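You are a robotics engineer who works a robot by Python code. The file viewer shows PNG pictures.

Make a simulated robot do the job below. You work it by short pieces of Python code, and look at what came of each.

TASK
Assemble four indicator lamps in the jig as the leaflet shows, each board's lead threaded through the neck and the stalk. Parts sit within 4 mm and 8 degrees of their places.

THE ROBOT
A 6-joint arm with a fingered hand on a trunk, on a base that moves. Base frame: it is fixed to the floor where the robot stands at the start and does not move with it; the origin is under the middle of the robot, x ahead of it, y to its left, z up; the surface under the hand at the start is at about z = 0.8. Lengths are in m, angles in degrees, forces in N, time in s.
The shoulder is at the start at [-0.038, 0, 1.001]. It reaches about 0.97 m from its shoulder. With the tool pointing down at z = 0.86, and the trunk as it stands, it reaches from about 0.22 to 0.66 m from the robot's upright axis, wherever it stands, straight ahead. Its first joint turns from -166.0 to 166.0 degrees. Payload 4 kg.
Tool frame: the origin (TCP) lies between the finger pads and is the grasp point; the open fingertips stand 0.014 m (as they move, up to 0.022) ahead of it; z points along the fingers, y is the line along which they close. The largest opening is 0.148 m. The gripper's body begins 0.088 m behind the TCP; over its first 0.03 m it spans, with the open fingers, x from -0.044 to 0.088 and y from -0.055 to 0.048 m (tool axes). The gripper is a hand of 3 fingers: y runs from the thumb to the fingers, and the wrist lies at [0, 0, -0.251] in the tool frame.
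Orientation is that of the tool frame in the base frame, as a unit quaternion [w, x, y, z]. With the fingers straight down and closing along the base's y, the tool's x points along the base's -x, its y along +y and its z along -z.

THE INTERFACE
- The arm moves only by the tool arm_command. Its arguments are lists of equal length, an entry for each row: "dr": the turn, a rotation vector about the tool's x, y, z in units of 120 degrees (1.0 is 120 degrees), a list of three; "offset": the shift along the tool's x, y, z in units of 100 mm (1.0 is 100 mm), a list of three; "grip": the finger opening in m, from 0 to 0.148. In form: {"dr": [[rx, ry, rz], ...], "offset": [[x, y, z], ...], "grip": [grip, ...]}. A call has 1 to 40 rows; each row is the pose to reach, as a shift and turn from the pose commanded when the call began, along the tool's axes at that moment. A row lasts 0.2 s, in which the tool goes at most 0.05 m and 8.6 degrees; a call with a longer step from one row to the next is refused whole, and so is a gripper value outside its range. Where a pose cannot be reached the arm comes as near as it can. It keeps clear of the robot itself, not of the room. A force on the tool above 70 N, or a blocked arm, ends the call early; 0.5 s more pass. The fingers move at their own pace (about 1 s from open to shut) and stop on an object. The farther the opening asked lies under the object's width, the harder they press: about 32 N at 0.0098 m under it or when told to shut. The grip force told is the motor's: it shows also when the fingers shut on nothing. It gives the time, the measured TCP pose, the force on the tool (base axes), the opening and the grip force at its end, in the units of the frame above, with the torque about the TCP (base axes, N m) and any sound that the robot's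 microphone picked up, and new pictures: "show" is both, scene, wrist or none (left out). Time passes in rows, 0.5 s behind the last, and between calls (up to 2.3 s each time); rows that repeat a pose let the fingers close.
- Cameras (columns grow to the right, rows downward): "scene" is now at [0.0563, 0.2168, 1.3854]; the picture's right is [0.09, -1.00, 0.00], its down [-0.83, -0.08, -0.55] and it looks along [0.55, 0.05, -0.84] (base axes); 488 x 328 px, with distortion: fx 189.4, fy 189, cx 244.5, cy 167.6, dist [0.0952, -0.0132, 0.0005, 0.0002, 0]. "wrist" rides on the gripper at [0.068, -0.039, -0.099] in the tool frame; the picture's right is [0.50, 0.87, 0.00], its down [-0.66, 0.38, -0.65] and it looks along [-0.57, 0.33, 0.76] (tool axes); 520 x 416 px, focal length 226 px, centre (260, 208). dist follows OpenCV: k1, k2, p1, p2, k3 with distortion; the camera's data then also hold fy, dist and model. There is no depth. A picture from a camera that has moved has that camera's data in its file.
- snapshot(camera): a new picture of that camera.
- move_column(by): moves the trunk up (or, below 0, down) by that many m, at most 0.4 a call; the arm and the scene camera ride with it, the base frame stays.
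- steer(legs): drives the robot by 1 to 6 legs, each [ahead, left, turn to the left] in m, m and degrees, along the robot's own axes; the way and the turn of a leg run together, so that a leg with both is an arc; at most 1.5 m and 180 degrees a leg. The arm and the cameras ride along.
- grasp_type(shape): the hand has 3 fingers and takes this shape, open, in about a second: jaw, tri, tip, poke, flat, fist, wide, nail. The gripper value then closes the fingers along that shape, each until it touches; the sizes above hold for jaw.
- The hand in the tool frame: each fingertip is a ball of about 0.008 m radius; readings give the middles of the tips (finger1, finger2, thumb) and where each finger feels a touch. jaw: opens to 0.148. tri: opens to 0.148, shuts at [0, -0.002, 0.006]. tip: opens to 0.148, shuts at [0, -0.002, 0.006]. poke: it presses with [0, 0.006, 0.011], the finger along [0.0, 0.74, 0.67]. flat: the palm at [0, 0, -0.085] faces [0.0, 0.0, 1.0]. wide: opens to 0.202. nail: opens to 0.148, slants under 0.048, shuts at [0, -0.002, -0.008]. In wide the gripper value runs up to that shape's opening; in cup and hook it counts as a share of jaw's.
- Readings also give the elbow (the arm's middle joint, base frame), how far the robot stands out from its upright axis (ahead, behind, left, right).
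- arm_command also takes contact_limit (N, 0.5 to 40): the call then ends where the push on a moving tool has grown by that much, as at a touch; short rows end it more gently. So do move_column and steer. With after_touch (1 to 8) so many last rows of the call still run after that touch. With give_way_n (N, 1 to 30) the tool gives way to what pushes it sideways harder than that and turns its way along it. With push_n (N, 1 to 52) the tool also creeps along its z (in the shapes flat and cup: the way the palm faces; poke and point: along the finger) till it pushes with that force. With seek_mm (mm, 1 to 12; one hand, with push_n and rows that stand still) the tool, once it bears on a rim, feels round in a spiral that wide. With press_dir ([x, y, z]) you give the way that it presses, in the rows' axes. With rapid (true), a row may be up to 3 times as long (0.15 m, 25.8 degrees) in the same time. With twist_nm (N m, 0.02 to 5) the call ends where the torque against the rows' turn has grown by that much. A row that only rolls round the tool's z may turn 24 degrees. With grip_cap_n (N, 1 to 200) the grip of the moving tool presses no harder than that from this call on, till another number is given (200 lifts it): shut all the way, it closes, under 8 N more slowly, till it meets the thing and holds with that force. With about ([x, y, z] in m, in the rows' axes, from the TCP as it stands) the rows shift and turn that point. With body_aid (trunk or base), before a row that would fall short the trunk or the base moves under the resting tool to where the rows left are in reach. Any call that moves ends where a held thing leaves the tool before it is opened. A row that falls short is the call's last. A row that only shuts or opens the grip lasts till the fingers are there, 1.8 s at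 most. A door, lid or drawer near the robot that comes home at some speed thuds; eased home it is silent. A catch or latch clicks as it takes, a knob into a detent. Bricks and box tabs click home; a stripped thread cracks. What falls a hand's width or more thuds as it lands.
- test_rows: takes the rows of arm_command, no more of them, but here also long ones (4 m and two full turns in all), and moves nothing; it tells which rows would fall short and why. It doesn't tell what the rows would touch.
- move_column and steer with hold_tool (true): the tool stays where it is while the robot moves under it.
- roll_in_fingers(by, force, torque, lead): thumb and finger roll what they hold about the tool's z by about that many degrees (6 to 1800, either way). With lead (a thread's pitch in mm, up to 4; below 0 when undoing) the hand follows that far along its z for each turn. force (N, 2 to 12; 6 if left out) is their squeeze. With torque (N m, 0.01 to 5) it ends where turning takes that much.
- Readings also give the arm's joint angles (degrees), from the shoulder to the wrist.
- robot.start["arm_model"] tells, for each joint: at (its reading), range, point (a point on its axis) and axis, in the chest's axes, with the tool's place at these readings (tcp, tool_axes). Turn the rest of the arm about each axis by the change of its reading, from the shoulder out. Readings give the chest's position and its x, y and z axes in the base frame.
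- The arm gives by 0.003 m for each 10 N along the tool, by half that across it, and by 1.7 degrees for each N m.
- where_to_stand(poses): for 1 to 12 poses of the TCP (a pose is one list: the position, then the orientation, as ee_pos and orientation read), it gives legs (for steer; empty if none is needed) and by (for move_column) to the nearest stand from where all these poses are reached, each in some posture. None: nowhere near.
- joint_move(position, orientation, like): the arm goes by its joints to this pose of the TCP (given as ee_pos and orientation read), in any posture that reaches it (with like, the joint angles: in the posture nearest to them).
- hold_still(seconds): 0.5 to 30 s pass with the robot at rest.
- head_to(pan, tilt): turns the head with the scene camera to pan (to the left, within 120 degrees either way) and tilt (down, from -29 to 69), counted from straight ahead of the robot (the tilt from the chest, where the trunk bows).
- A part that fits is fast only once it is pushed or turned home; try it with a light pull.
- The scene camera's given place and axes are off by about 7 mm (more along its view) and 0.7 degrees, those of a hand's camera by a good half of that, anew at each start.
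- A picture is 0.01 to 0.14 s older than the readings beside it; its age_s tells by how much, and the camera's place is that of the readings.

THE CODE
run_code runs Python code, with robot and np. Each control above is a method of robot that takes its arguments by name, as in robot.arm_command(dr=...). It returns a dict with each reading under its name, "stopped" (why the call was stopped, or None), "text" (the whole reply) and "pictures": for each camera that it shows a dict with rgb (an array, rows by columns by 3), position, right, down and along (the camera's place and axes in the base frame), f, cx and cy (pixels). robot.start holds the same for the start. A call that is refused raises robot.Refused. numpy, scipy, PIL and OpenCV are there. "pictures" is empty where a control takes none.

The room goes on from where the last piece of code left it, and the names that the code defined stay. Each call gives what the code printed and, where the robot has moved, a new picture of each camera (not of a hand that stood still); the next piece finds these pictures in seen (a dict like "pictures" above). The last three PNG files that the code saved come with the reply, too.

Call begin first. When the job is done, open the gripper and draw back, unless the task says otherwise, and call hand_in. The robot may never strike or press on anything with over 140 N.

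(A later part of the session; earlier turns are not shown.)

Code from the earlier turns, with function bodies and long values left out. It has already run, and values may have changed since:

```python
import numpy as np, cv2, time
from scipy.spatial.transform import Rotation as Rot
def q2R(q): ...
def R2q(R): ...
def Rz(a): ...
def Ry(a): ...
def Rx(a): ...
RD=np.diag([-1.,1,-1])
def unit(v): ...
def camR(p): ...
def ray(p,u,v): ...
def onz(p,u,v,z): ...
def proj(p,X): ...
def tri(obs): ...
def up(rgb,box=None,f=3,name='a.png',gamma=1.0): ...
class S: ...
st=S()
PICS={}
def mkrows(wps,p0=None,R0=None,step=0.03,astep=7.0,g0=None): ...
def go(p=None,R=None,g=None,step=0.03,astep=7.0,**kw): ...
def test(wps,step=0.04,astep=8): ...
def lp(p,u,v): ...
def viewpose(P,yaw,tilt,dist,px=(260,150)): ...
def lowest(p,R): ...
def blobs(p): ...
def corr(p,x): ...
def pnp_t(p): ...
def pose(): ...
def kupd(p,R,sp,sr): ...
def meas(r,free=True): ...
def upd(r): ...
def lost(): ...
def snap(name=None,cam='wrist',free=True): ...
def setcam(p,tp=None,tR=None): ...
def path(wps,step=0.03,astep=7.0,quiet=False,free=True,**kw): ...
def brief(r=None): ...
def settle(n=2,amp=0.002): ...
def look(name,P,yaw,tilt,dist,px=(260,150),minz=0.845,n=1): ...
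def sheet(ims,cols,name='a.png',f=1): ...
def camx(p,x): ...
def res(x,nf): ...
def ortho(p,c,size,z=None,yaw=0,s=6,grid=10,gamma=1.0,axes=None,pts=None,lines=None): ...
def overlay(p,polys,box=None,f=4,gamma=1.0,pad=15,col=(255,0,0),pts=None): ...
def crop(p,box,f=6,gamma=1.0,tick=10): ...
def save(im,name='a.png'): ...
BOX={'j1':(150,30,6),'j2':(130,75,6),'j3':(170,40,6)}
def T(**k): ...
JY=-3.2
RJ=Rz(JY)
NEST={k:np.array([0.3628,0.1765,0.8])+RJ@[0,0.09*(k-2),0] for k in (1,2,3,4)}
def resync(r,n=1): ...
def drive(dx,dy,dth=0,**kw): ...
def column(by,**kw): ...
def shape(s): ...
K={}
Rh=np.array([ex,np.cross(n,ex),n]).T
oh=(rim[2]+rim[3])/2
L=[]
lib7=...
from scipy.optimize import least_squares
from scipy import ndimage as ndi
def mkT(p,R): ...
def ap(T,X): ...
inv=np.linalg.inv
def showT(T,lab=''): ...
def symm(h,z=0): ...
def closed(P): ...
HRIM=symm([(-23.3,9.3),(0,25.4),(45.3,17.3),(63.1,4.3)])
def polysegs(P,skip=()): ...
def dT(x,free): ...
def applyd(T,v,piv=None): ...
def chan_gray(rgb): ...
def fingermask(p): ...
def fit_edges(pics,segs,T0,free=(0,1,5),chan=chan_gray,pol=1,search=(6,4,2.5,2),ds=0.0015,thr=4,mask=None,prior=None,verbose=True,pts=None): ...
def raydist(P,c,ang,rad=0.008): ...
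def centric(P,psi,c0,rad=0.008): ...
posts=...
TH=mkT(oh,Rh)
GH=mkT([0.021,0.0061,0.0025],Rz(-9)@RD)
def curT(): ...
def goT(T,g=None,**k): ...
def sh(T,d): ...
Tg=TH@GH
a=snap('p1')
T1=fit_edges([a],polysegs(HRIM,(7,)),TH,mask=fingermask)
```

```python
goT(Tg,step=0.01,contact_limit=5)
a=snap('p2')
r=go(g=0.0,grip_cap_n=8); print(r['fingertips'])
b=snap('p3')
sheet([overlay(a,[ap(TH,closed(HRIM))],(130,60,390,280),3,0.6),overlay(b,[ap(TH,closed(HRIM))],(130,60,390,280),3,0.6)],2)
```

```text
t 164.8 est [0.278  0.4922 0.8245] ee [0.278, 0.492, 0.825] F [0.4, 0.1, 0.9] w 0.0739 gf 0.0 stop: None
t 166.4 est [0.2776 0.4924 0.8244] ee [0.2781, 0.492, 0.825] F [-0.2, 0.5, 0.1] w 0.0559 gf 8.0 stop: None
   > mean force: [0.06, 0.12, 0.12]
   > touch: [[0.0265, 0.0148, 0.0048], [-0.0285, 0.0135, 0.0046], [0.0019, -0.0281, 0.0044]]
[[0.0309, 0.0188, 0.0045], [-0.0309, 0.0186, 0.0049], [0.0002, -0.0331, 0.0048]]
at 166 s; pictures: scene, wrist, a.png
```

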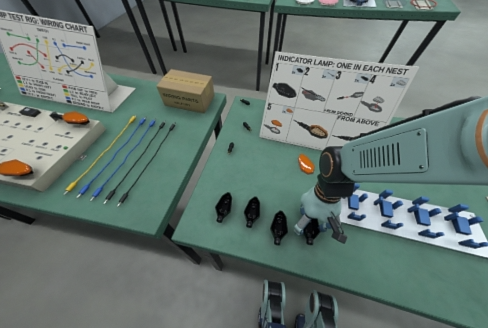

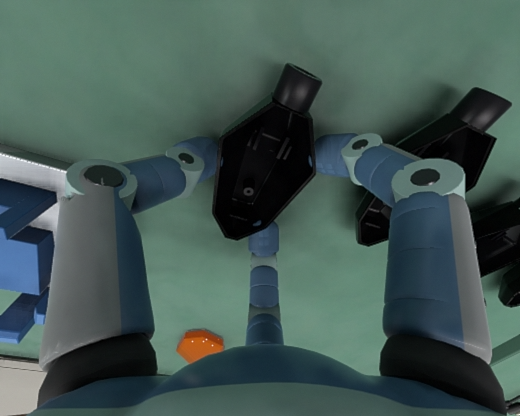

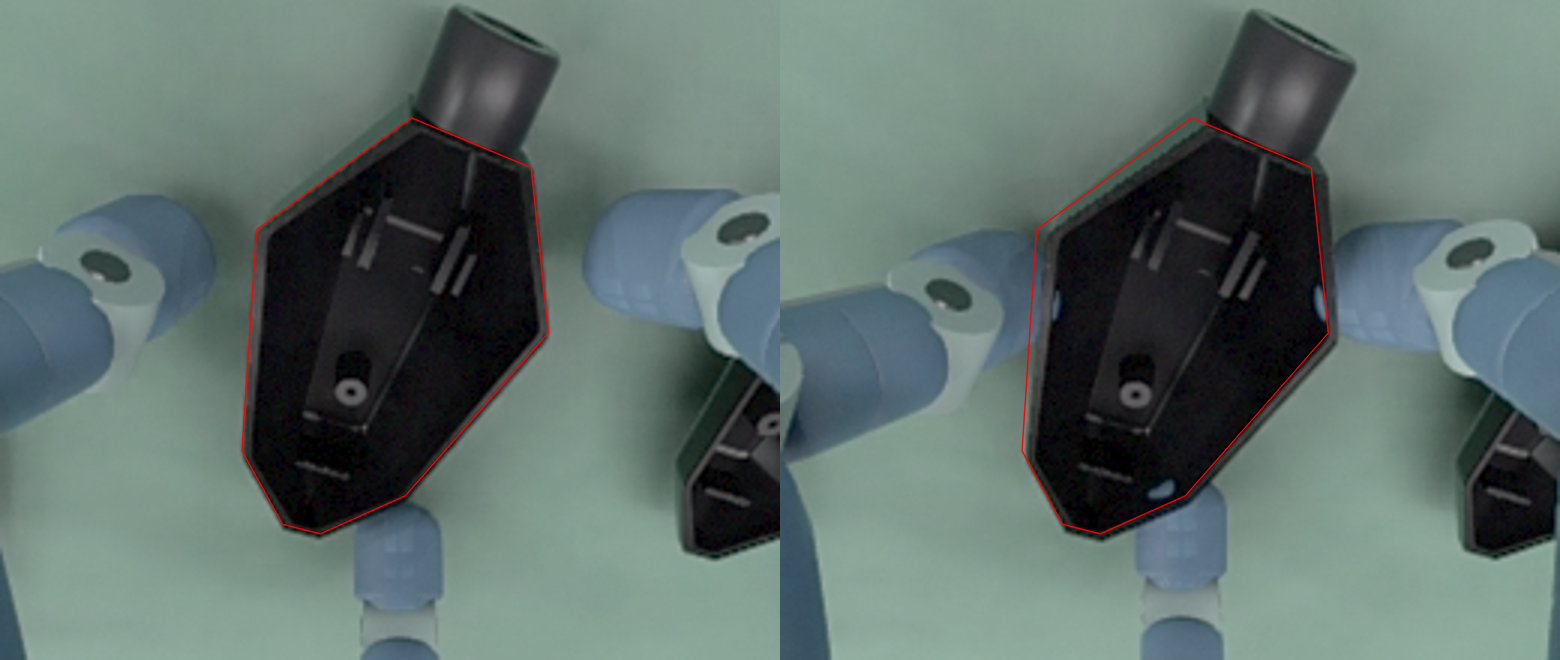

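```python
p,R=pose(); go(p+[0,0,0.07],step=0.01)
go(None,Rz(JY-9)@RD)
a=snap('p4')
def bossfind(p,T):
    uv=proj(p,ap(T,[0.0317,0,-0.0114]))[0]; g=p['rgb'].astype(np.float32).mean(2)
    th=np.linspace(0,2*np.pi,24,endpoint=False); ring=proj(p,ap(T,np.c_[0.0317+0.0021*np.cos(th),0.0021*np.sin(th),np.full(24,-0.0114)]))-uv
    best=None
    for du in np.arange(-8,8.01,0.25):
        for dv in np.arange(-8,8.01,0.25):
            c=uv+[du,dv]; Q=np.vstack([c+ring,c+ring*2,[c]]); v=ndi.map_coordinates(g,[Q[:,1],Q[:,0]],order=1)
            s=v[:24].mean()-v[:24].std()-0.5*v[24:48].mean()-0.5*v[48]
            if best is None or s>best[0]: best=(s,c)
    return best[1],best[0]
def fit_housing(p,T0,prior=(5,5,1.5,2,2,5),skip=(7,),search=(8,5,3,2)):
    T=fit_edges([p],polysegs(HRIM,skip),T0,mask=fingermask,search=search,verbose=False)
    uv,s=bossfind(p,T)
    return fit_edges([p],polysegs(HRIM,skip),T,free=range(6),mask=fingermask,search=(3,2,2),prior=prior,pts=[(p,[0.0317,0,-0.0114],uv,3)] if s>5 else None)
T1=fit_housing(a,curT()@inv(GH)); showT(T1,'housing'); showT(inv(T1)@curT(),'tool in housing')
save(overlay(a,[ap(T1,closed(HRIM)),ap(T1,[0.0317,0,-0.0114]),ap(T1,[[0.0495,-0.006,-0.0054],[0.0495,0.006,-0.0054]])],(180,50,350,260),5,0.6))
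```

```text
t 168.3 est [0.2777 0.4924 0.8948] ee [0.278, 0.4924, 0.8958] F [-0.4, 0.7, -0.5] w 0.055 gf 8.1 stop: None
   > touch: [[0.0283, 0.0137, 0.0052], [-0.0274, 0.0133, 0.0051], [0.0015, -0.029, 0.006]]
t 169.1 est [0.2779 0.4923 0.8948] ee [0.2782, 0.4919, 0.8947] F [-0.5, -0.9, 0.5] w 0.0551 gf 8.5 stop: None
   > touch: [[0.0282, 0.0147, 0.005], [-0.0284, 0.0129, 0.0051], [0.003, -0.0287, 0.0061]]
fit d [ 0.75  0.63 -3.16  5.24 -2.87 -1.23] n 97 med 0.22 inl 0.87
housing pos [256.8 489.2 889. ] ypr [-3.37 -2.49  5.52]
tool in housing pos [20.7  4.5  4.3] ypr [ 171.08   -1.77 -174.29]
at 169 s; pictures: scene, wrist, a.png
```

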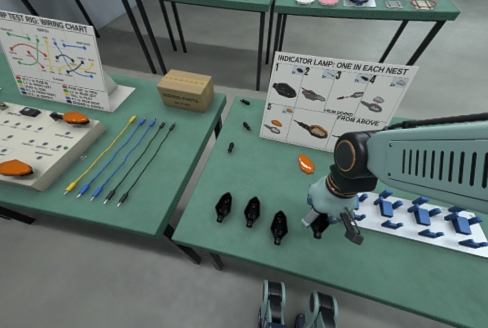

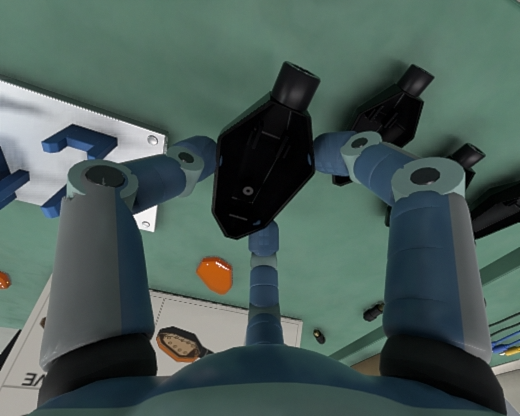

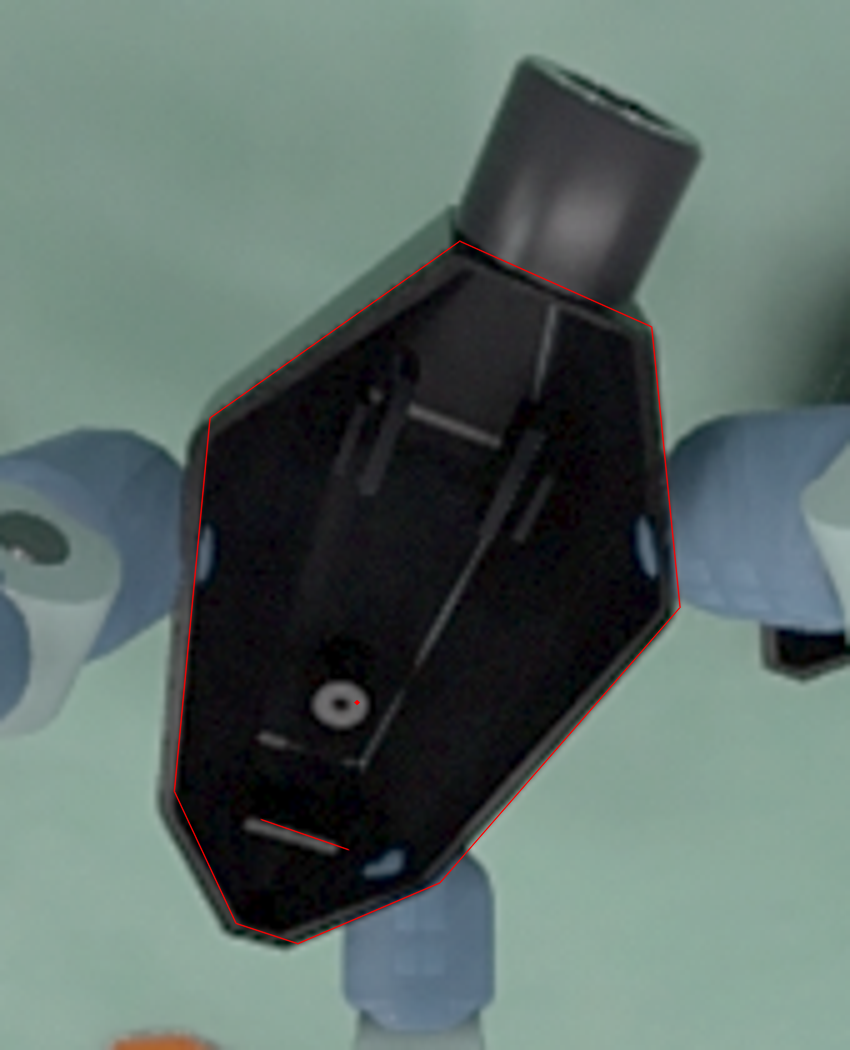

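```python
def chan_lin(rgb): return np.clip(rgb.astype(np.float32)[...,1],22,110)
def vis_segs(p,T,P,h=0.007,skip=(7,),tol=1.0):
    out=[]
    for i in range(len(P)):
        if i in skip: continue
        a,b=P[i],P[(i+1)%len(P)]; m=(a+b)/2; n=np.cross(unit(b-a),[0,0,1.])
        u=proj(p,ap(T,[m,m+(b-a)*0.01,m+n*1e-4,m-[0,0,h]])); t=unit(u[1]-u[0]); nn=np.array([t[1],-t[0]]); nn*=np.sign(nn@(u[2]-u[0]))
        if (u[3]-u[0])@nn<tol: out.append((a,b))
    return out
def fit_housing(p,T0,prior=(5,5,1.5,2,2,5),search=(8,5,3,2),free0=(0,1,5)):
    sg=vis_segs(p,T0,HRIM)
    T=fit_edges([p],sg,T0,free=free0,chan=chan_lin,mask=fingermask,search=search,verbose=False,thr=8)
    uv,s=bossfind(p,T)
    return fit_edges([p],sg,T,free=range(6),chan=chan_lin,mask=fingermask,search=(3,2,2),prior=prior,thr=8,pts=[(p,[0.0317,0,-0.0114],uv,3)] if s>5 else None)
def hov(p,T,box=None,f=5): return overlay(p,[ap(T,closed(HRIM)),ap(T,[0.0317,0,-0.0114]),ap(T,[[0.0495,-0.006,-0.0054],[0.0495,0.006,-0.0054]]),ap(T,[[-0.0366,-0.009,-0.0106],[-0.0366,0.009,-0.0106]])],box,f,0.6)
T1=fit_housing(a,curT()@inv(GH)); showT(T1,'housing'); showT(inv(T1)@curT(),'tool in housing')
showT(fit_housing(PICS['p2'],TH)); showT(TH)
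save(hov(a,T1))
```

```text
fit d [-2.83 -0.63  2.16  0.11 -0.08  0.36] n 74 med 0.11 inl 0.97
housing pos [255.8 487.9 894.3] ypr [-3.55  0.06  0.26]
tool in housing pos [21.4  5.5  0.3] ypr [ 171.48   -0.06 -179.88]
fit d [-1.14 -0.83  1.54  0.21 -0.18  1.09] n 90 med 0.1 inl 0.98
 pos [256.6 487.3 826.3] ypr [-2.91  7.57  0.26]
 pos [256.6 487.3 824.7] ypr [-3.14  7.73  0.05]
at 169 s; pictures: a.png
```

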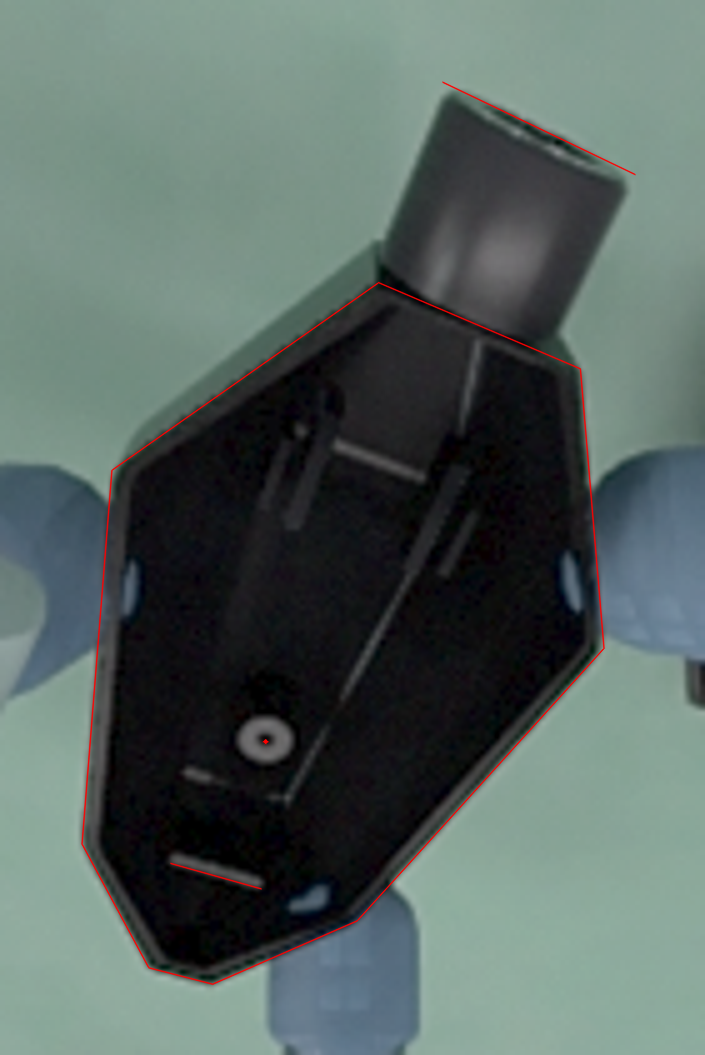

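```python
HRIM=symm([(-23.5,9.6),(0,25.8),(45.5,17.65),(63.5,4.5)])
T1=fit_housing(a,curT()@inv(GH)); GRIP=inv(T1)@curT(); showT(GRIP,'tool in housing')
def NT(k): return mkT(NEST[k],RJ)
def jigpolys():
    P=[np.array([(-21.6,-11.9,21.6),(21.6,-11.9,27.8),(21.6,11.9,27.8),(-21.6,11.9,21.6)])]
    P.append(np.array([(44.5,-8.9,46.8),(50.6,-8.9,46.8),(50.6,8.9,46.8),(44.5,8.9,46.8)]))
    P.append(np.array([(41.6,-8.9,8.5),(50.6,-8.9,8.5),(50.6,8.9,8.5),(41.6,8.9,8.5)]))
    P.append(np.array([(-54.8,-16.6,8.5),(-47.4,-16.6,8.5),(-47.4,16.6,8.5),(-54.8,16.6,8.5)]))
    for s in (1,-1):
        P.append(np.array([(-54.8,12.5*s,43),(-47.4,12.5*s,43),(-47.4,16.6*s,43),(-54.8,16.6*s,43)])[::s])
        P.append(np.array([(9.5,24*s,46.2),(20.7,22.1*s,46.2),(21.5,26.3*s,46.2),(10.2,28.1*s,46.2)])[::s])
    return [p*1e-3 for p in P]
def jov(p,ks,box=None,f=4): return overlay(p,[ap(NT(k),closed(q)) for k in ks for q in jigpolys()],box,f,0.8)
HSEAT=mkT([-0.0225,0,0.0475],np.eye(3))   # housing in nest frame
Tg=NT(1)@HSEAT@GRIP
path([(pose()[0]+[0,0,0.03],None,None),(Tg[:3,3]+[0,0,0.07],Tg[:3,:3],None)]); snap(); settle(1)
a=snap('p5'); save(jov(a,(1,2),(100,40,420,280),4))
```

```text
fit d [-1.05 -0.13  0.47 -0.06 -0.5   0.05] n 76 med 0.12 inl 0.99
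tool in housing pos [20.6  5.1  1.9] ypr [ 171.6    -0.5  -179.95]
t 172.5 est [0.3537 0.0916 0.9191] ee [0.3532, 0.0916, 0.9191] F [0.5, 0.6, -0.2] w 0.0547 gf 8.4 stop: None
   > touch: [[0.027, 0.0132, 0.0052], [-0.0274, 0.0121, 0.0051], [0.0017, -0.0291, 0.0064]]
at 174 s; pictures: scene, wrist, a.png
```

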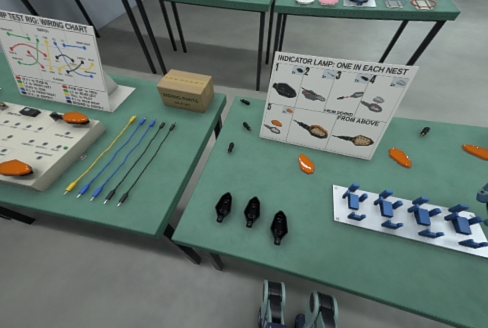

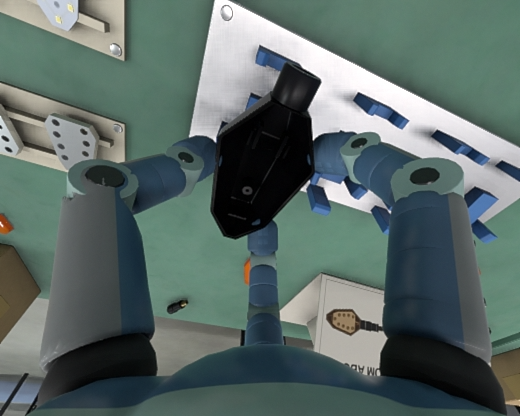

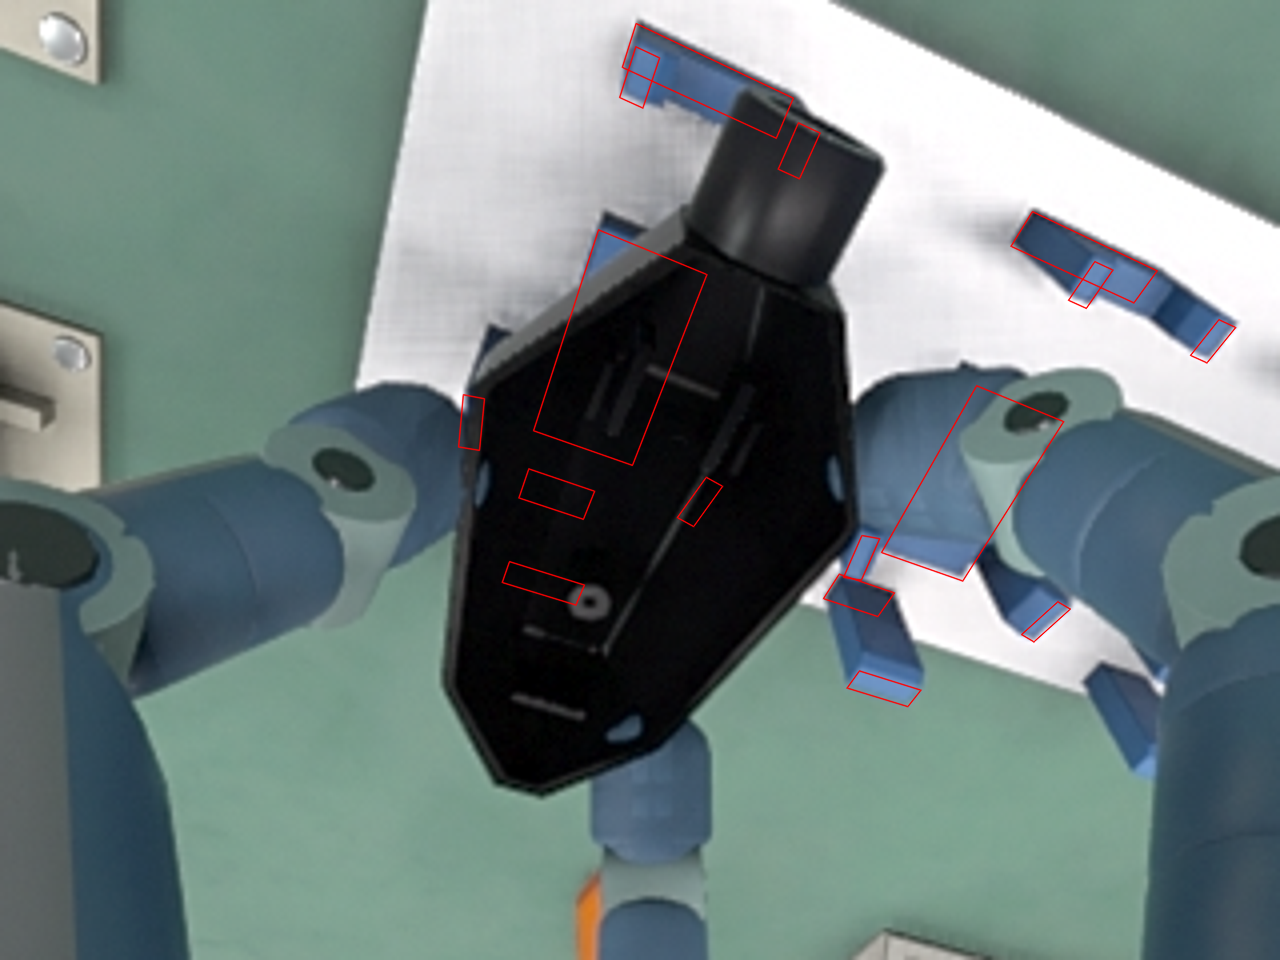

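```python
goT(sh(Tg,[0,0,0.028]),quiet=True); snap(); 
goT(sh(Tg,[0,0,-0.004]),step=0.002,contact_limit=3)
a=snap('p6'); T1=fit_housing(a,curT()@inv(GRIP)); showT(inv(NT(1))@T1,'in nest'); showT(inv(T1)@curT(),'tool in housing')
save(jov(a,(1,2),(130,40,390,280),4))
```

```text
t 178.0 est [0.3558 0.092  0.8501] ee [0.3558, 0.092, 0.8502] F [0.1, 1.8, -1.1] w 0.0547 gf 8.1 stop: stopped in row 15: the force on the tool changed by as much as was asked; the commanded pose now lies on the row's line, as far along as the tool got
   > touch: [[0.0282, 0.0124, 0.0049], [-0.028, 0.0115, 0.0046], [0.002, -0.0292, 0.0063]]
   > stopped in row 15: the force on the tool changed by as much as was asked; the commanded pose now lies on the row's line, as far along as the tool got
fit d [-0.12 -0.02 -0.11  0.21 -0.15  0.02] n 41 med 0.14 inl 0.95
in nest pos [-23.1  -0.5  48.1] ypr [0.09 0.09 0.06]
tool in housing pos [20.8  5.8  1.9] ypr [ 171.61   -0.6  -179.72]
at 178 s; pictures: scene, wrist, a.png
```

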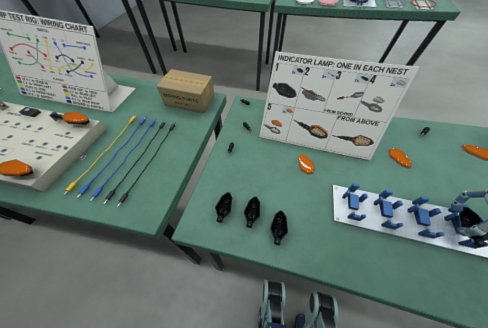

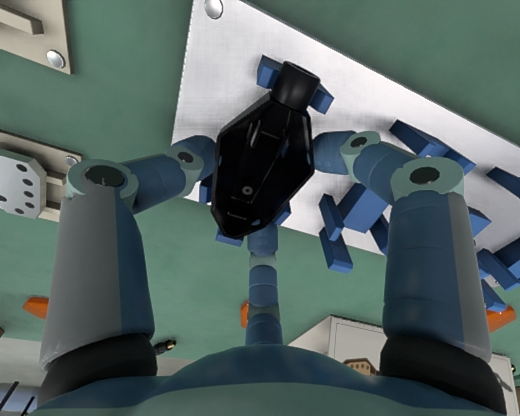

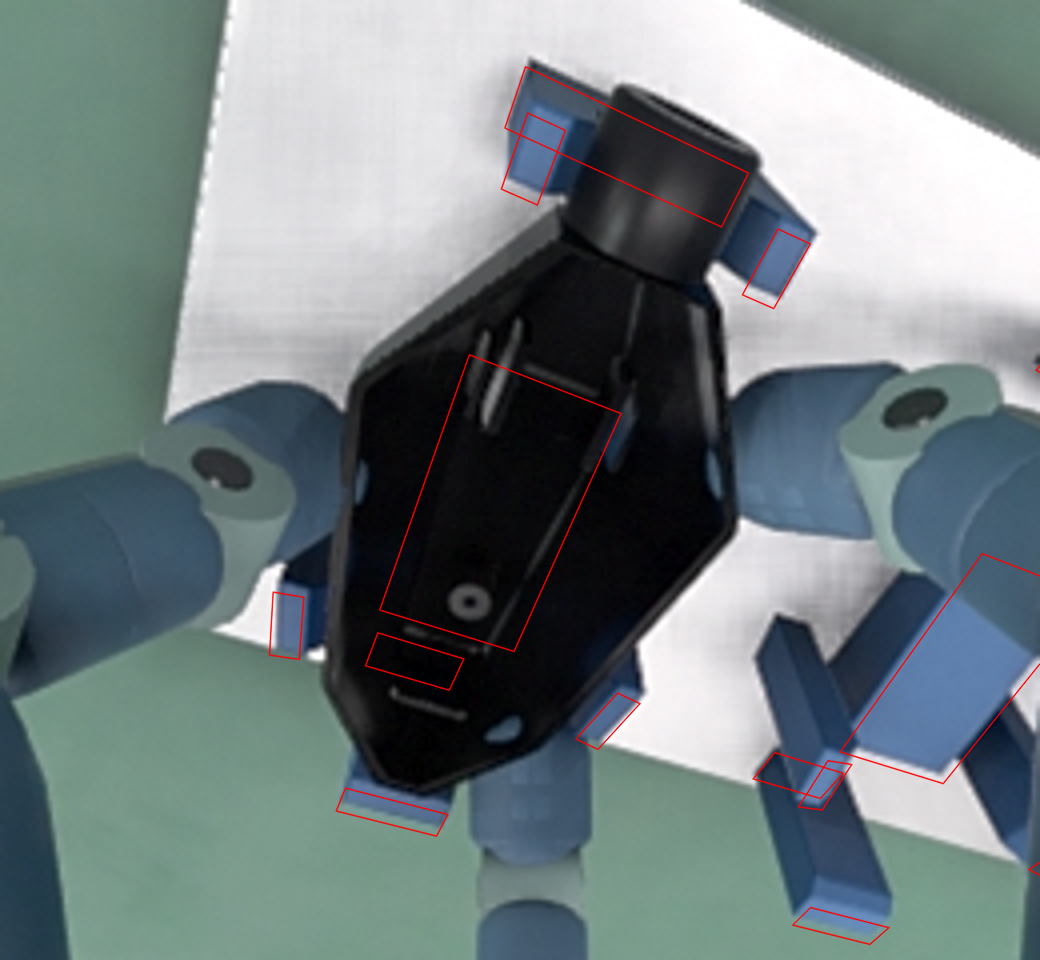

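```python
go(g=0.068); p,R=pose(); go(p+[0,0,0.05],step=0.01,quiet=True); go(p+[0,0,0.08],g=0.148,quiet=True)
C=ap(NT(1),[-0.01,0,0.045])[0]
look('n1a',C,JY-30,22,0.19,(260,120),minz=0.86)
look('n1b',C,JY-120,3,0.17,(260,170),minz=0.86)
L=[]
for k in ('n1a','n1b'):
    T1=fit_housing(PICS[k],NT(1)@HSEAT); showT(inv(NT(1))@T1,'in nest'); L.append(overlay(PICS[k],[ap(T1,closed(HRIM))]+[ap(NT(1),closed(q)) for q in jigpolys()[1:]],None,5,0.6))
sheet(L,2)
```

```text
t 179.0 est [0.3557 0.0916 0.8499] ee [0.3555, 0.0907, 0.8499] F [-0.1, 0.1, -0.3] w 0.0681 gf 0.1 stop: None
   > mean force: [-0.2, 1.2, -0.12]
fit d [-0.25  0.65 -4.37 -0.19 -4.45 -0.72] n 104 med 0.13 inl 0.89
in nest pos [-24.1  -0.1  43.1] ypr [-0.08 -4.45  0.03]
fit d [ 0.16 -0.01  0.17  0.17  0.07  0.12] n 57 med 0.1 inl 0.98
in nest pos [-23.2  -0.7  47.7] ypr [0.1  0.08 0.17]
at 188 s; pictures: scene, wrist, a.png
```

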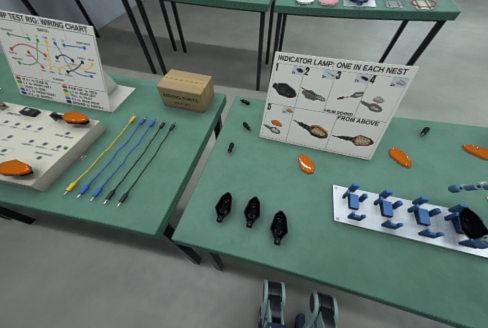

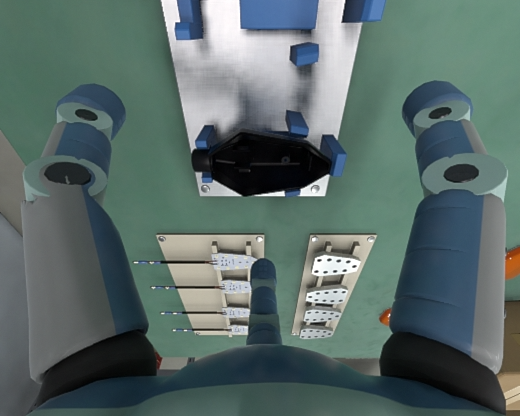

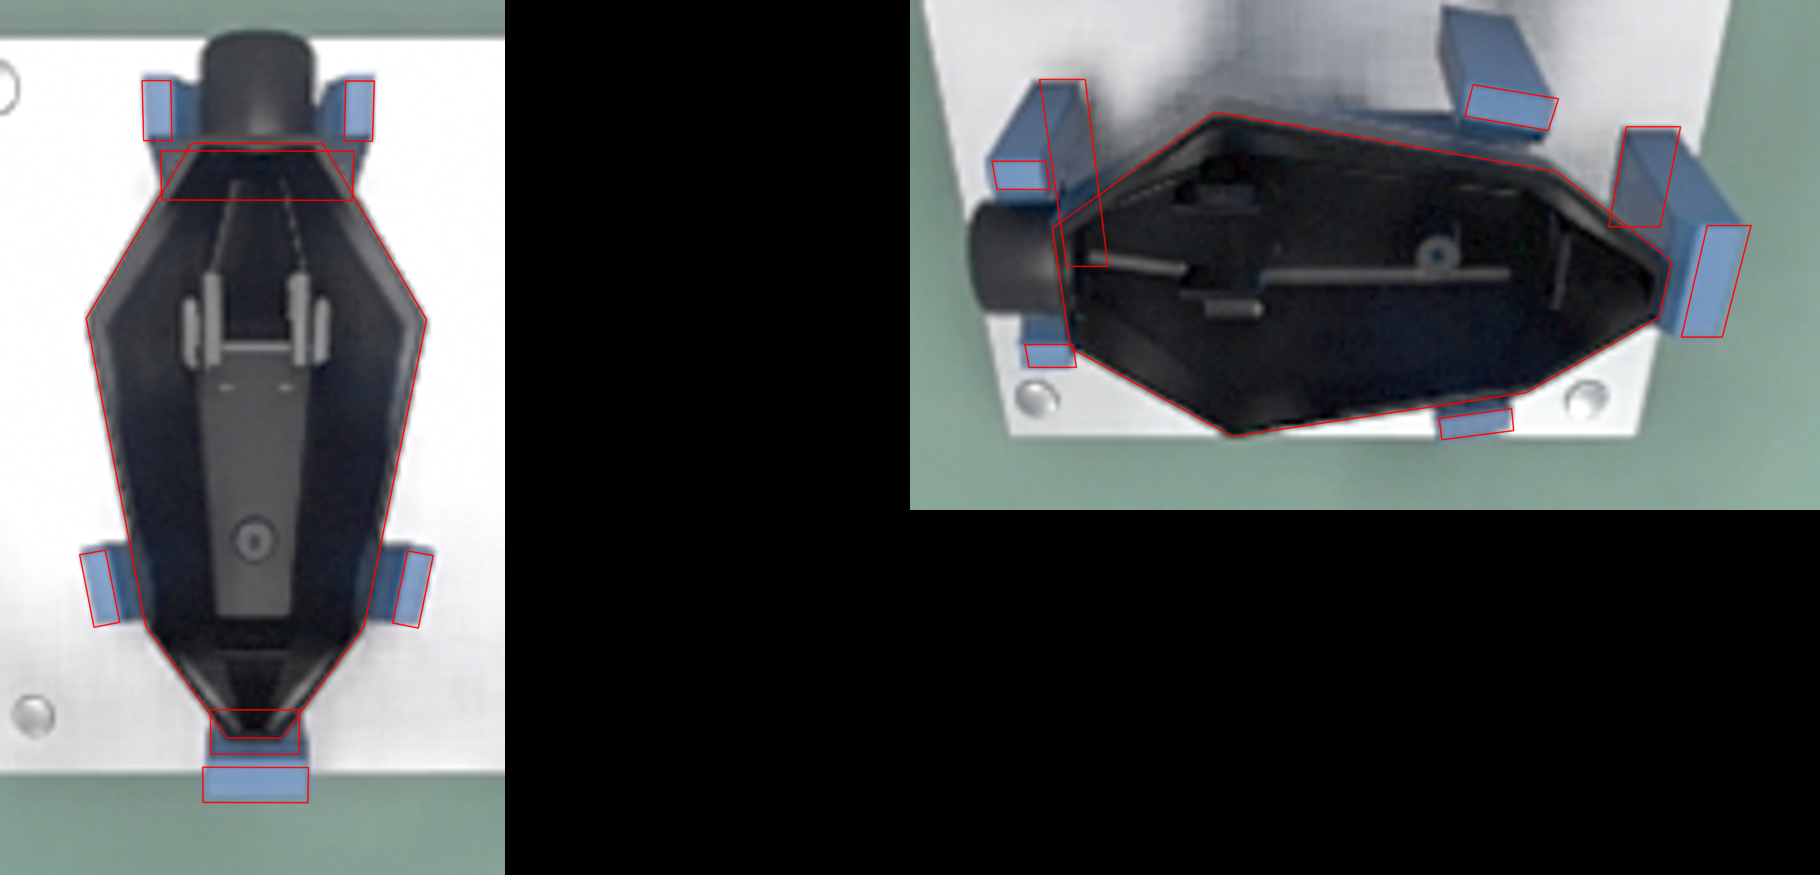

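```python
def multi_housing(pics,T0,free=(0,1,5),search=(8,5,3,2),prior=None):
    return fit_edges(pics,vis_segs(pics[0],T0,HRIM),T0,free=free,chan=chan_lin,mask=fingermask,search=search,thr=8,prior=prior)
go([0.36,0.15,0.95],Rz(-33.2)@RD,quiet=True)
go([0.34,0.55,0.95],quiet=True)
look('hh',[0.28,0.67,0.82],-33.2,22,0.24,(260,120),minz=0.86)
a=PICS['hh']; im=ortho(a,[0.28,0.67,0.822],(140,280),yaw=0,s=4,gamma=0.6); save(im)
```

```text
at 197 s; pictures: scene, wrist, a.png
```

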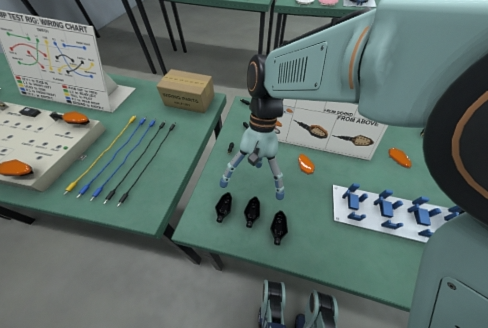

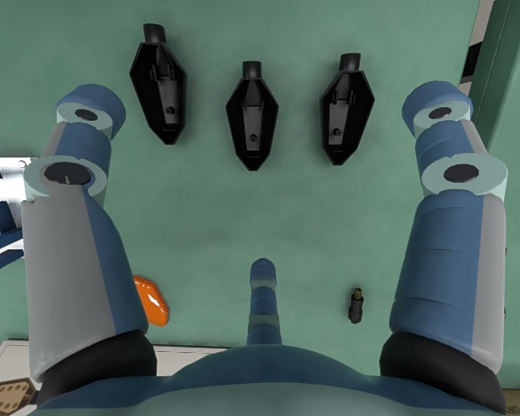

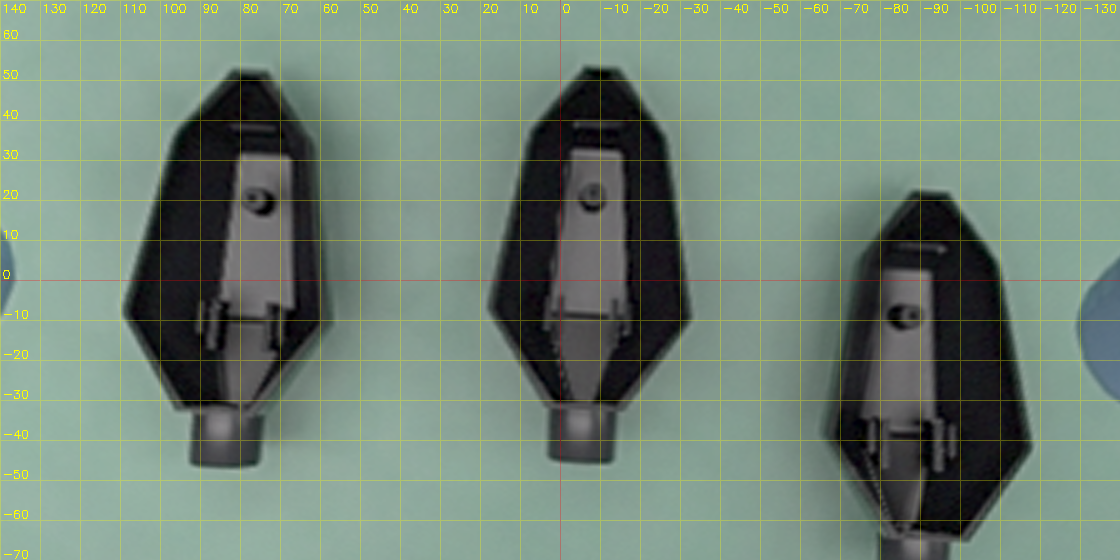

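```python
HS={}
for k,(x_,y_) in {2:(0.240,0.579),3:(0.271,0.663),4:(0.2705,0.752)}.items():
    HS[k]=multi_housing([PICS['hh']],mkT([x_,y_,0.8247],Rz(-3.2)@Ry(7.7))); showT(HS[k])
HSEAT=mkT([-0.023,0,0.0477],np.eye(3))
def pick_housing(k):
    global GRIP
    Tg=HS[k]@GH; n=HS[k][:3,2]
    goT(sh(Tg,n*0.09),0.076,quiet=True); goT(sh(Tg,n*0.04),quiet=True); snap(); settle(1); a=snap()
    HS[k]=multi_housing([a],HS[k],search=(4,3,2)); showT(HS[k]); Tg=HS[k]@GH
    r=goT(Tg,step=0.01,contact_limit=5,quiet=True); assert not r['stopped']
    r=go(g=0.0,grip_cap_n=8); assert 0.05<r['width']<0.062
    p,R=pose(); go(p+[0,0,0.09],step=0.012,quiet=True); go(None,Rz(JY-9)@RD,quiet=True)
    a=snap(); T1=fit_housing(a,curT()@inv(GH)); GRIP=inv(T1)@curT(); showT(GRIP,'tool in housing')
    return hov(a,T1,None,3)
def place_housing(k):
    Tg=NT(k)@HSEAT@GRIP
    goT(sh(Tg,[0,0,0.07]),quiet=True); snap(); settle(1)
    Tg=NT(k)@HSEAT@GRIP
    goT(sh(Tg,[0,0,0.028]),quiet=True); a=snap()
    r=goT(sh(Tg,[0,0,-0.004]),step=0.002,contact_limit=3)
    b=snap(); T1=curT()@inv(GRIP); showT(inv(NT(k))@T1,'in nest')
    return jov(a,(k,),(130,40,390,280),3),jov(b,(k,),(130,40,390,280),3),(inv(NT(k))@T1)[2,3]
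def release_housing():
    go(g=0.068,quiet=True); p,R=pose(); go(p+[0,0,0.06],step=0.01,quiet=True); return snap()
save(pick_housing(2))
```

```text
fit d [-0.21 -0.27 -0.19] n 61 med 0.01 inl 1.0
 pos [239.8 578.7 824.7] ypr [-3.39  7.7  -0.  ]
fit d [ 0.74 -0.26  0.  ] n 118 med 0.13 inl 1.0
 pos [271.7 662.7 824.7] ypr [-3.2  7.7  0. ]
fit d [0.22 0.52 0.36] n 73 med 0.12 inl 1.0
 pos [270.7 752.5 824.7] ypr [-2.84  7.7  -0.  ]
fit d [-0.62 -0.78  0.58] n 92 med 0.1 inl 0.97
 pos [239.2 577.9 824.7] ypr [-2.81  7.7  -0.  ]
t 203.9 est [0.2608 0.5829 0.8244] ee [0.2615, 0.5826, 0.8242] F [-0.7, 0.0, -0.5] w 0.0543 gf 8.2 stop: None
   > mean force: [0.12, 0.0, 0.15]
   > touch: [[0.027, 0.0141, 0.0056], [-0.0265, 0.0121, 0.0048], [0.0015, -0.0299, 0.0057]]
fit d [ 0.51  0.35 -0.67 -0.67 -0.25 -0.38] n 72 med 0.12 inl 0.99
tool in housing pos [21.2  6.5  3.1] ypr [172.9   -0.39 179.4 ]
at 207 s; pictures: scene, wrist, a.png
```

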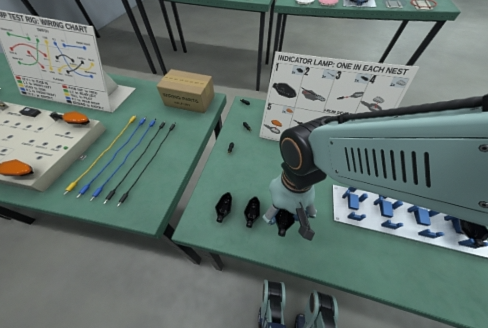

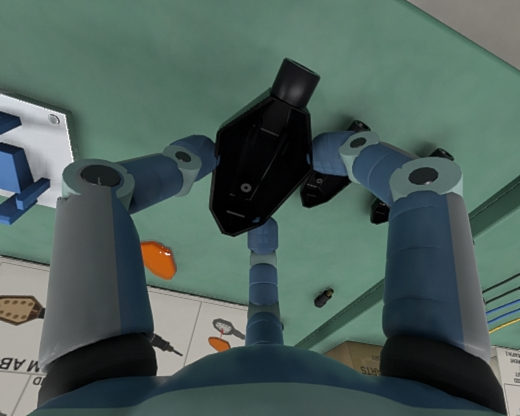

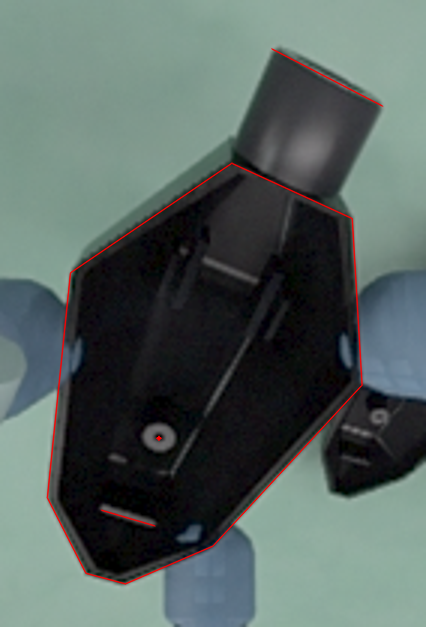

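```python
a,b,z=place_housing(2); sheet([a,b],2)
```

```text
t 215.8 est [0.3621 0.1834 0.8521] ee [0.3621, 0.1834, 0.8522] F [0.2, -0.8, 1.7] w 0.0548 gf 8.5 stop: stopped in row 17: the force on the tool changed by as much as was asked; the commanded pose now lies on the row's line, as far along as the tool got
   > touch: [[0.0264, 0.0127, 0.0042], [-0.0272, 0.01, 0.0051], [0.0005, -0.0308, 0.0052]]
   > stopped in row 17: the force on the tool changed by as much as was asked; the commanded pose now lies on the row's line, as far along as the tool got
in nest pos [-23.    0.5  48.4] ypr [ 0.01  0.14 -0.05]
at 216 s; pictures: scene, wrist, a.png
```

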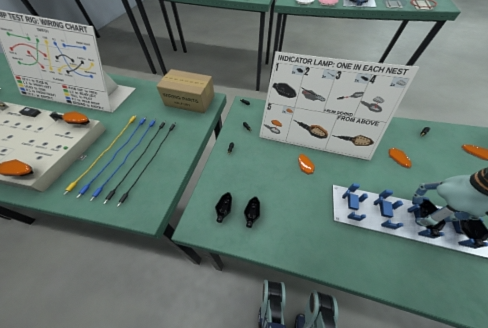

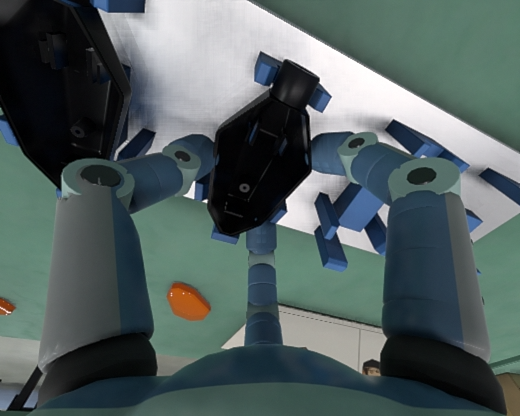

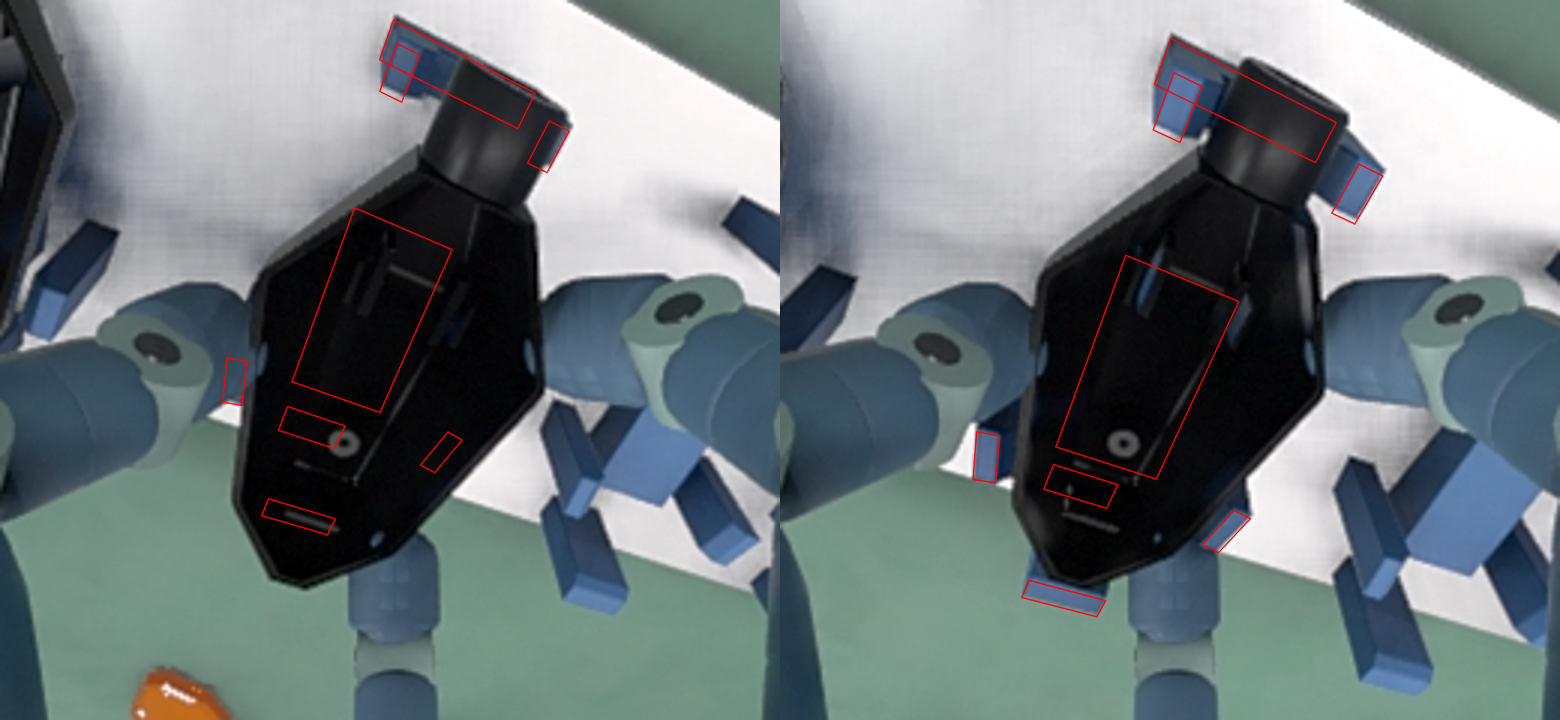

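```python
c2=release_housing()
i1=pick_housing(3); a,b,z=place_housing(3); sheet([crop(c2,(130,40,390,280),2),i1,b],3)
```

```text
fit d [ 0.58 -0.51  0.07] n 91 med 0.1 inl 1.0
 pos [272.3 662.2 824.7] ypr [-3.13  7.7   0.  ]
t 227.5 est [0.2942 0.667  0.8244] ee [0.2958, 0.6666, 0.8247] F [0.1, 0.8, -0.1] w 0.0553 gf 8.0 stop: None
   > mean force: [-0.31, -0.11, -0.11]
   > touch: [[0.0283, 0.0141, 0.0053], [-0.027, 0.0119, 0.0059], [0.0024, -0.0285, 0.0056]]
fit d [-1.4   0.04  0.01  0.44 -1.36 -0.22] n 75 med 0.12 inl 0.99
tool in housing pos [20.5  6.7  2. ] ypr [ 173.56   -1.24 -179.29]
t 239.4 est [0.3658 0.2734 0.85  ] ee [0.3658, 0.2734, 0.8501] F [-0.2, 0.4, 2.0] w 0.0543 gf 7.3 stop: stopped in row 16: the force on the tool changed by as much as was asked; the commanded pose now lies on the row's line, as far along as the tool got
   > touch: [[0.026, 0.0145, 0.0053], [-0.0259, 0.0129, 0.0051], [0.0004, -0.0303, 0.0047]]
   > stopped in row 16: the force on the tool changed by as much as was asked; the commanded pose now lies on the row's line, as far along as the tool got
in nest pos [-22.8  -0.2  48. ] ypr [-0.07 -0.11  0.05]
at 239 s; pictures: scene, wrist
```

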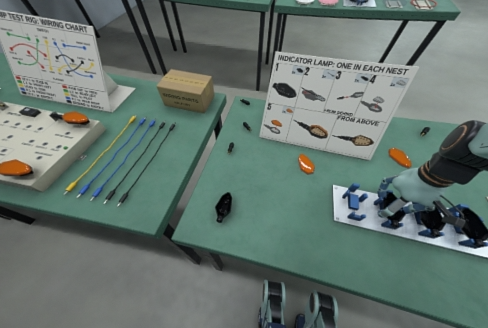

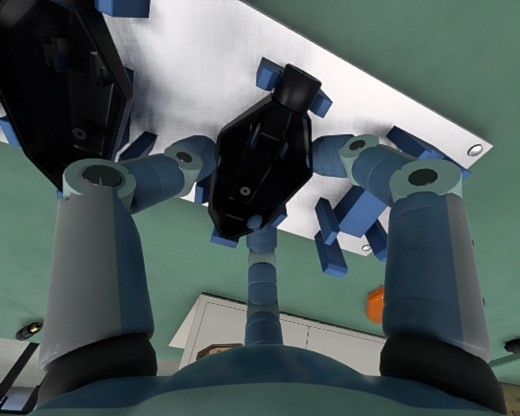

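```python
c3=release_housing()
i1=pick_housing(4); a,b,z=place_housing(4); sheet([i1,b],2)
```

```text
fit d [ 1.04  0.51 -0.16] n 96 med 0.1 inl 1.0
 pos [271.8 753.  824.7] ypr [-3.01  7.7  -0.  ]
t 251.0 est [0.2931 0.7578 0.8247] ee [0.2927, 0.7572, 0.8262] F [0.0, -0.2, 1.3] w 0.0567 gf 8.7 stop: None
   > mean force: [0.07, 0.15, 0.19]
   > touch: [[0.0266, 0.0144, 0.0048], [-0.0284, 0.0129, 0.0045], [0.0023, -0.0289, 0.005]]
fit d [ 0.18  0.17 -0.2  -0.86 -0.14 -0.1 ] n 78 med 0.08 inl 0.99
tool in housing pos [20.7  5.2  2.7] ypr [171.91  -0.32 179.19]
t 262.8 est [0.3716 0.363  0.8514] ee [0.3716, 0.363, 0.8515] F [0.1, 0.2, 1.4] w 0.0558 gf 8.4 stop: stopped in row 17: the force on the tool changed by as much as was asked; the commanded pose now lies on the row's line, as far along as the tool got
   > touch: [[0.0278, 0.0139, 0.0046], [-0.0287, 0.0112, 0.0051], [0.0014, -0.0301, 0.0051]]
   > stopped in row 17: the force on the tool changed by as much as was asked; the commanded pose now lies on the row's line, as far along as the tool got
in nest pos [-22.2   1.4  48.1] ypr [0.09 0.21 0.07]
at 263 s; pictures: scene, wrist, a.png
```

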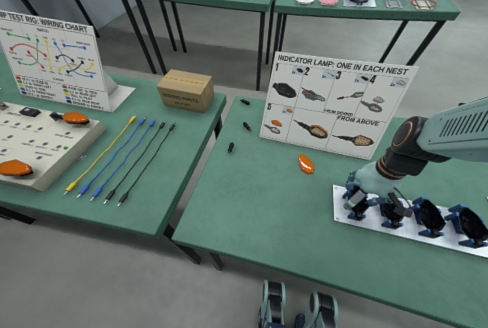

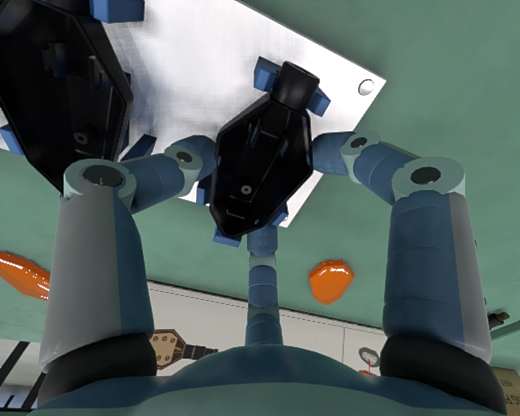

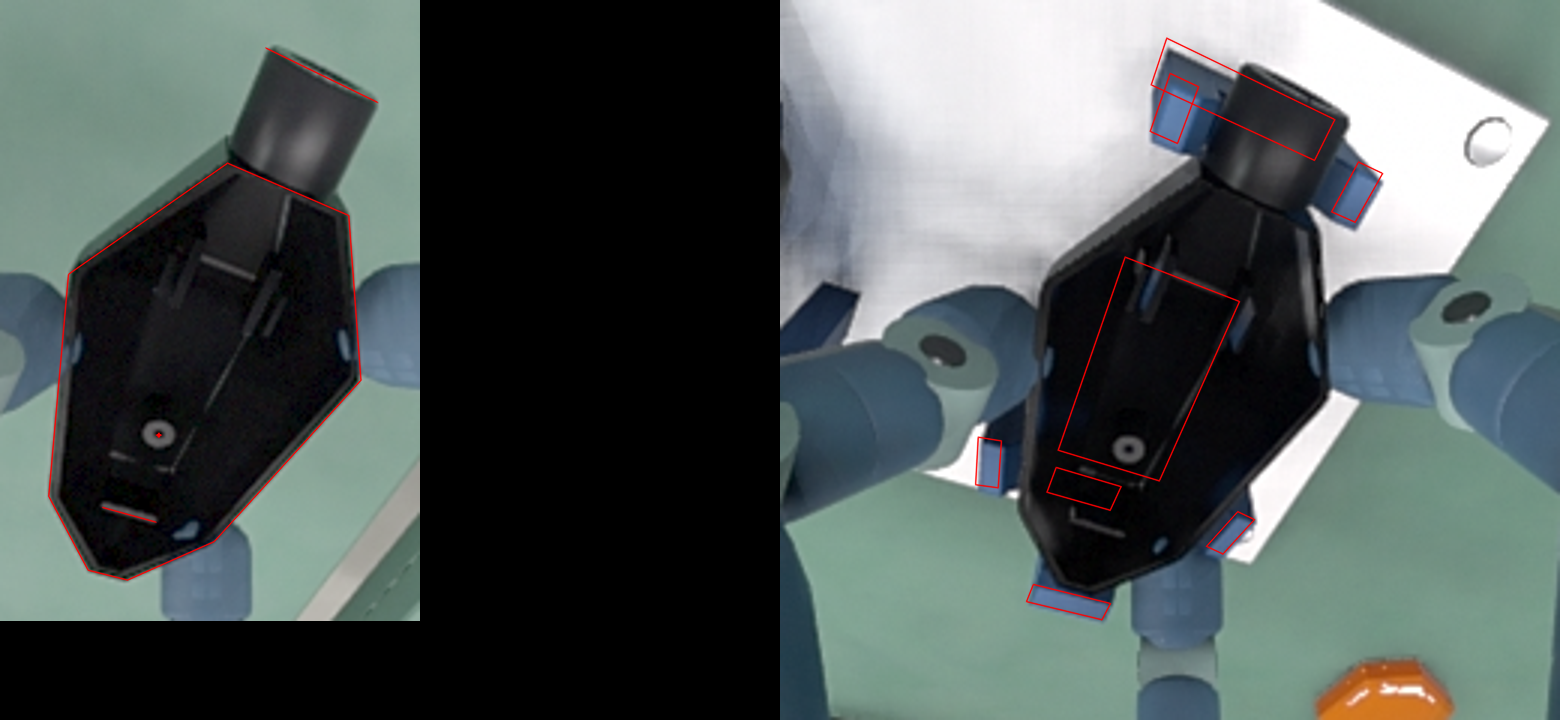

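```python
c4=release_housing(); p,R=pose(); go(p+[0,0,0.03],g=0.148,quiet=True)
C=ap(NT(4),[-0.05,0,0.04])[0]
look('k1',C,JY-30,-22,0.13,(260,170),minz=0.856)
look('k2',C,JY-120,0,0.16,(260,170),minz=0.856)
look('k3',C,JY-210+12,-12,0.16,(260,190),minz=0.856)
L=[]
for k in ('k1','k2','k3'):
    if k in PICS:
        u,v=proj(PICS[k],C)[0].astype(int); L.append(crop(PICS[k],(u-60,v-90,u+60,v+90),5,0.45,10)); BOX[k]=(u-60,v-90,5)
sheet(L,3)
```

```text
Traceback (most recent call last):
  File "code40", line 4, in <module>
    look('k1',C,JY-30,-22,0.13,(260,170),minz=0.856)
    ~~~~^^^^^^^^^^^^^^^^^^^^^^^^^^^^^^^^^^^^^^^^^^^^
AssertionError: 0.8261444720325232
at 266 s; pictures: scene, wrist
```

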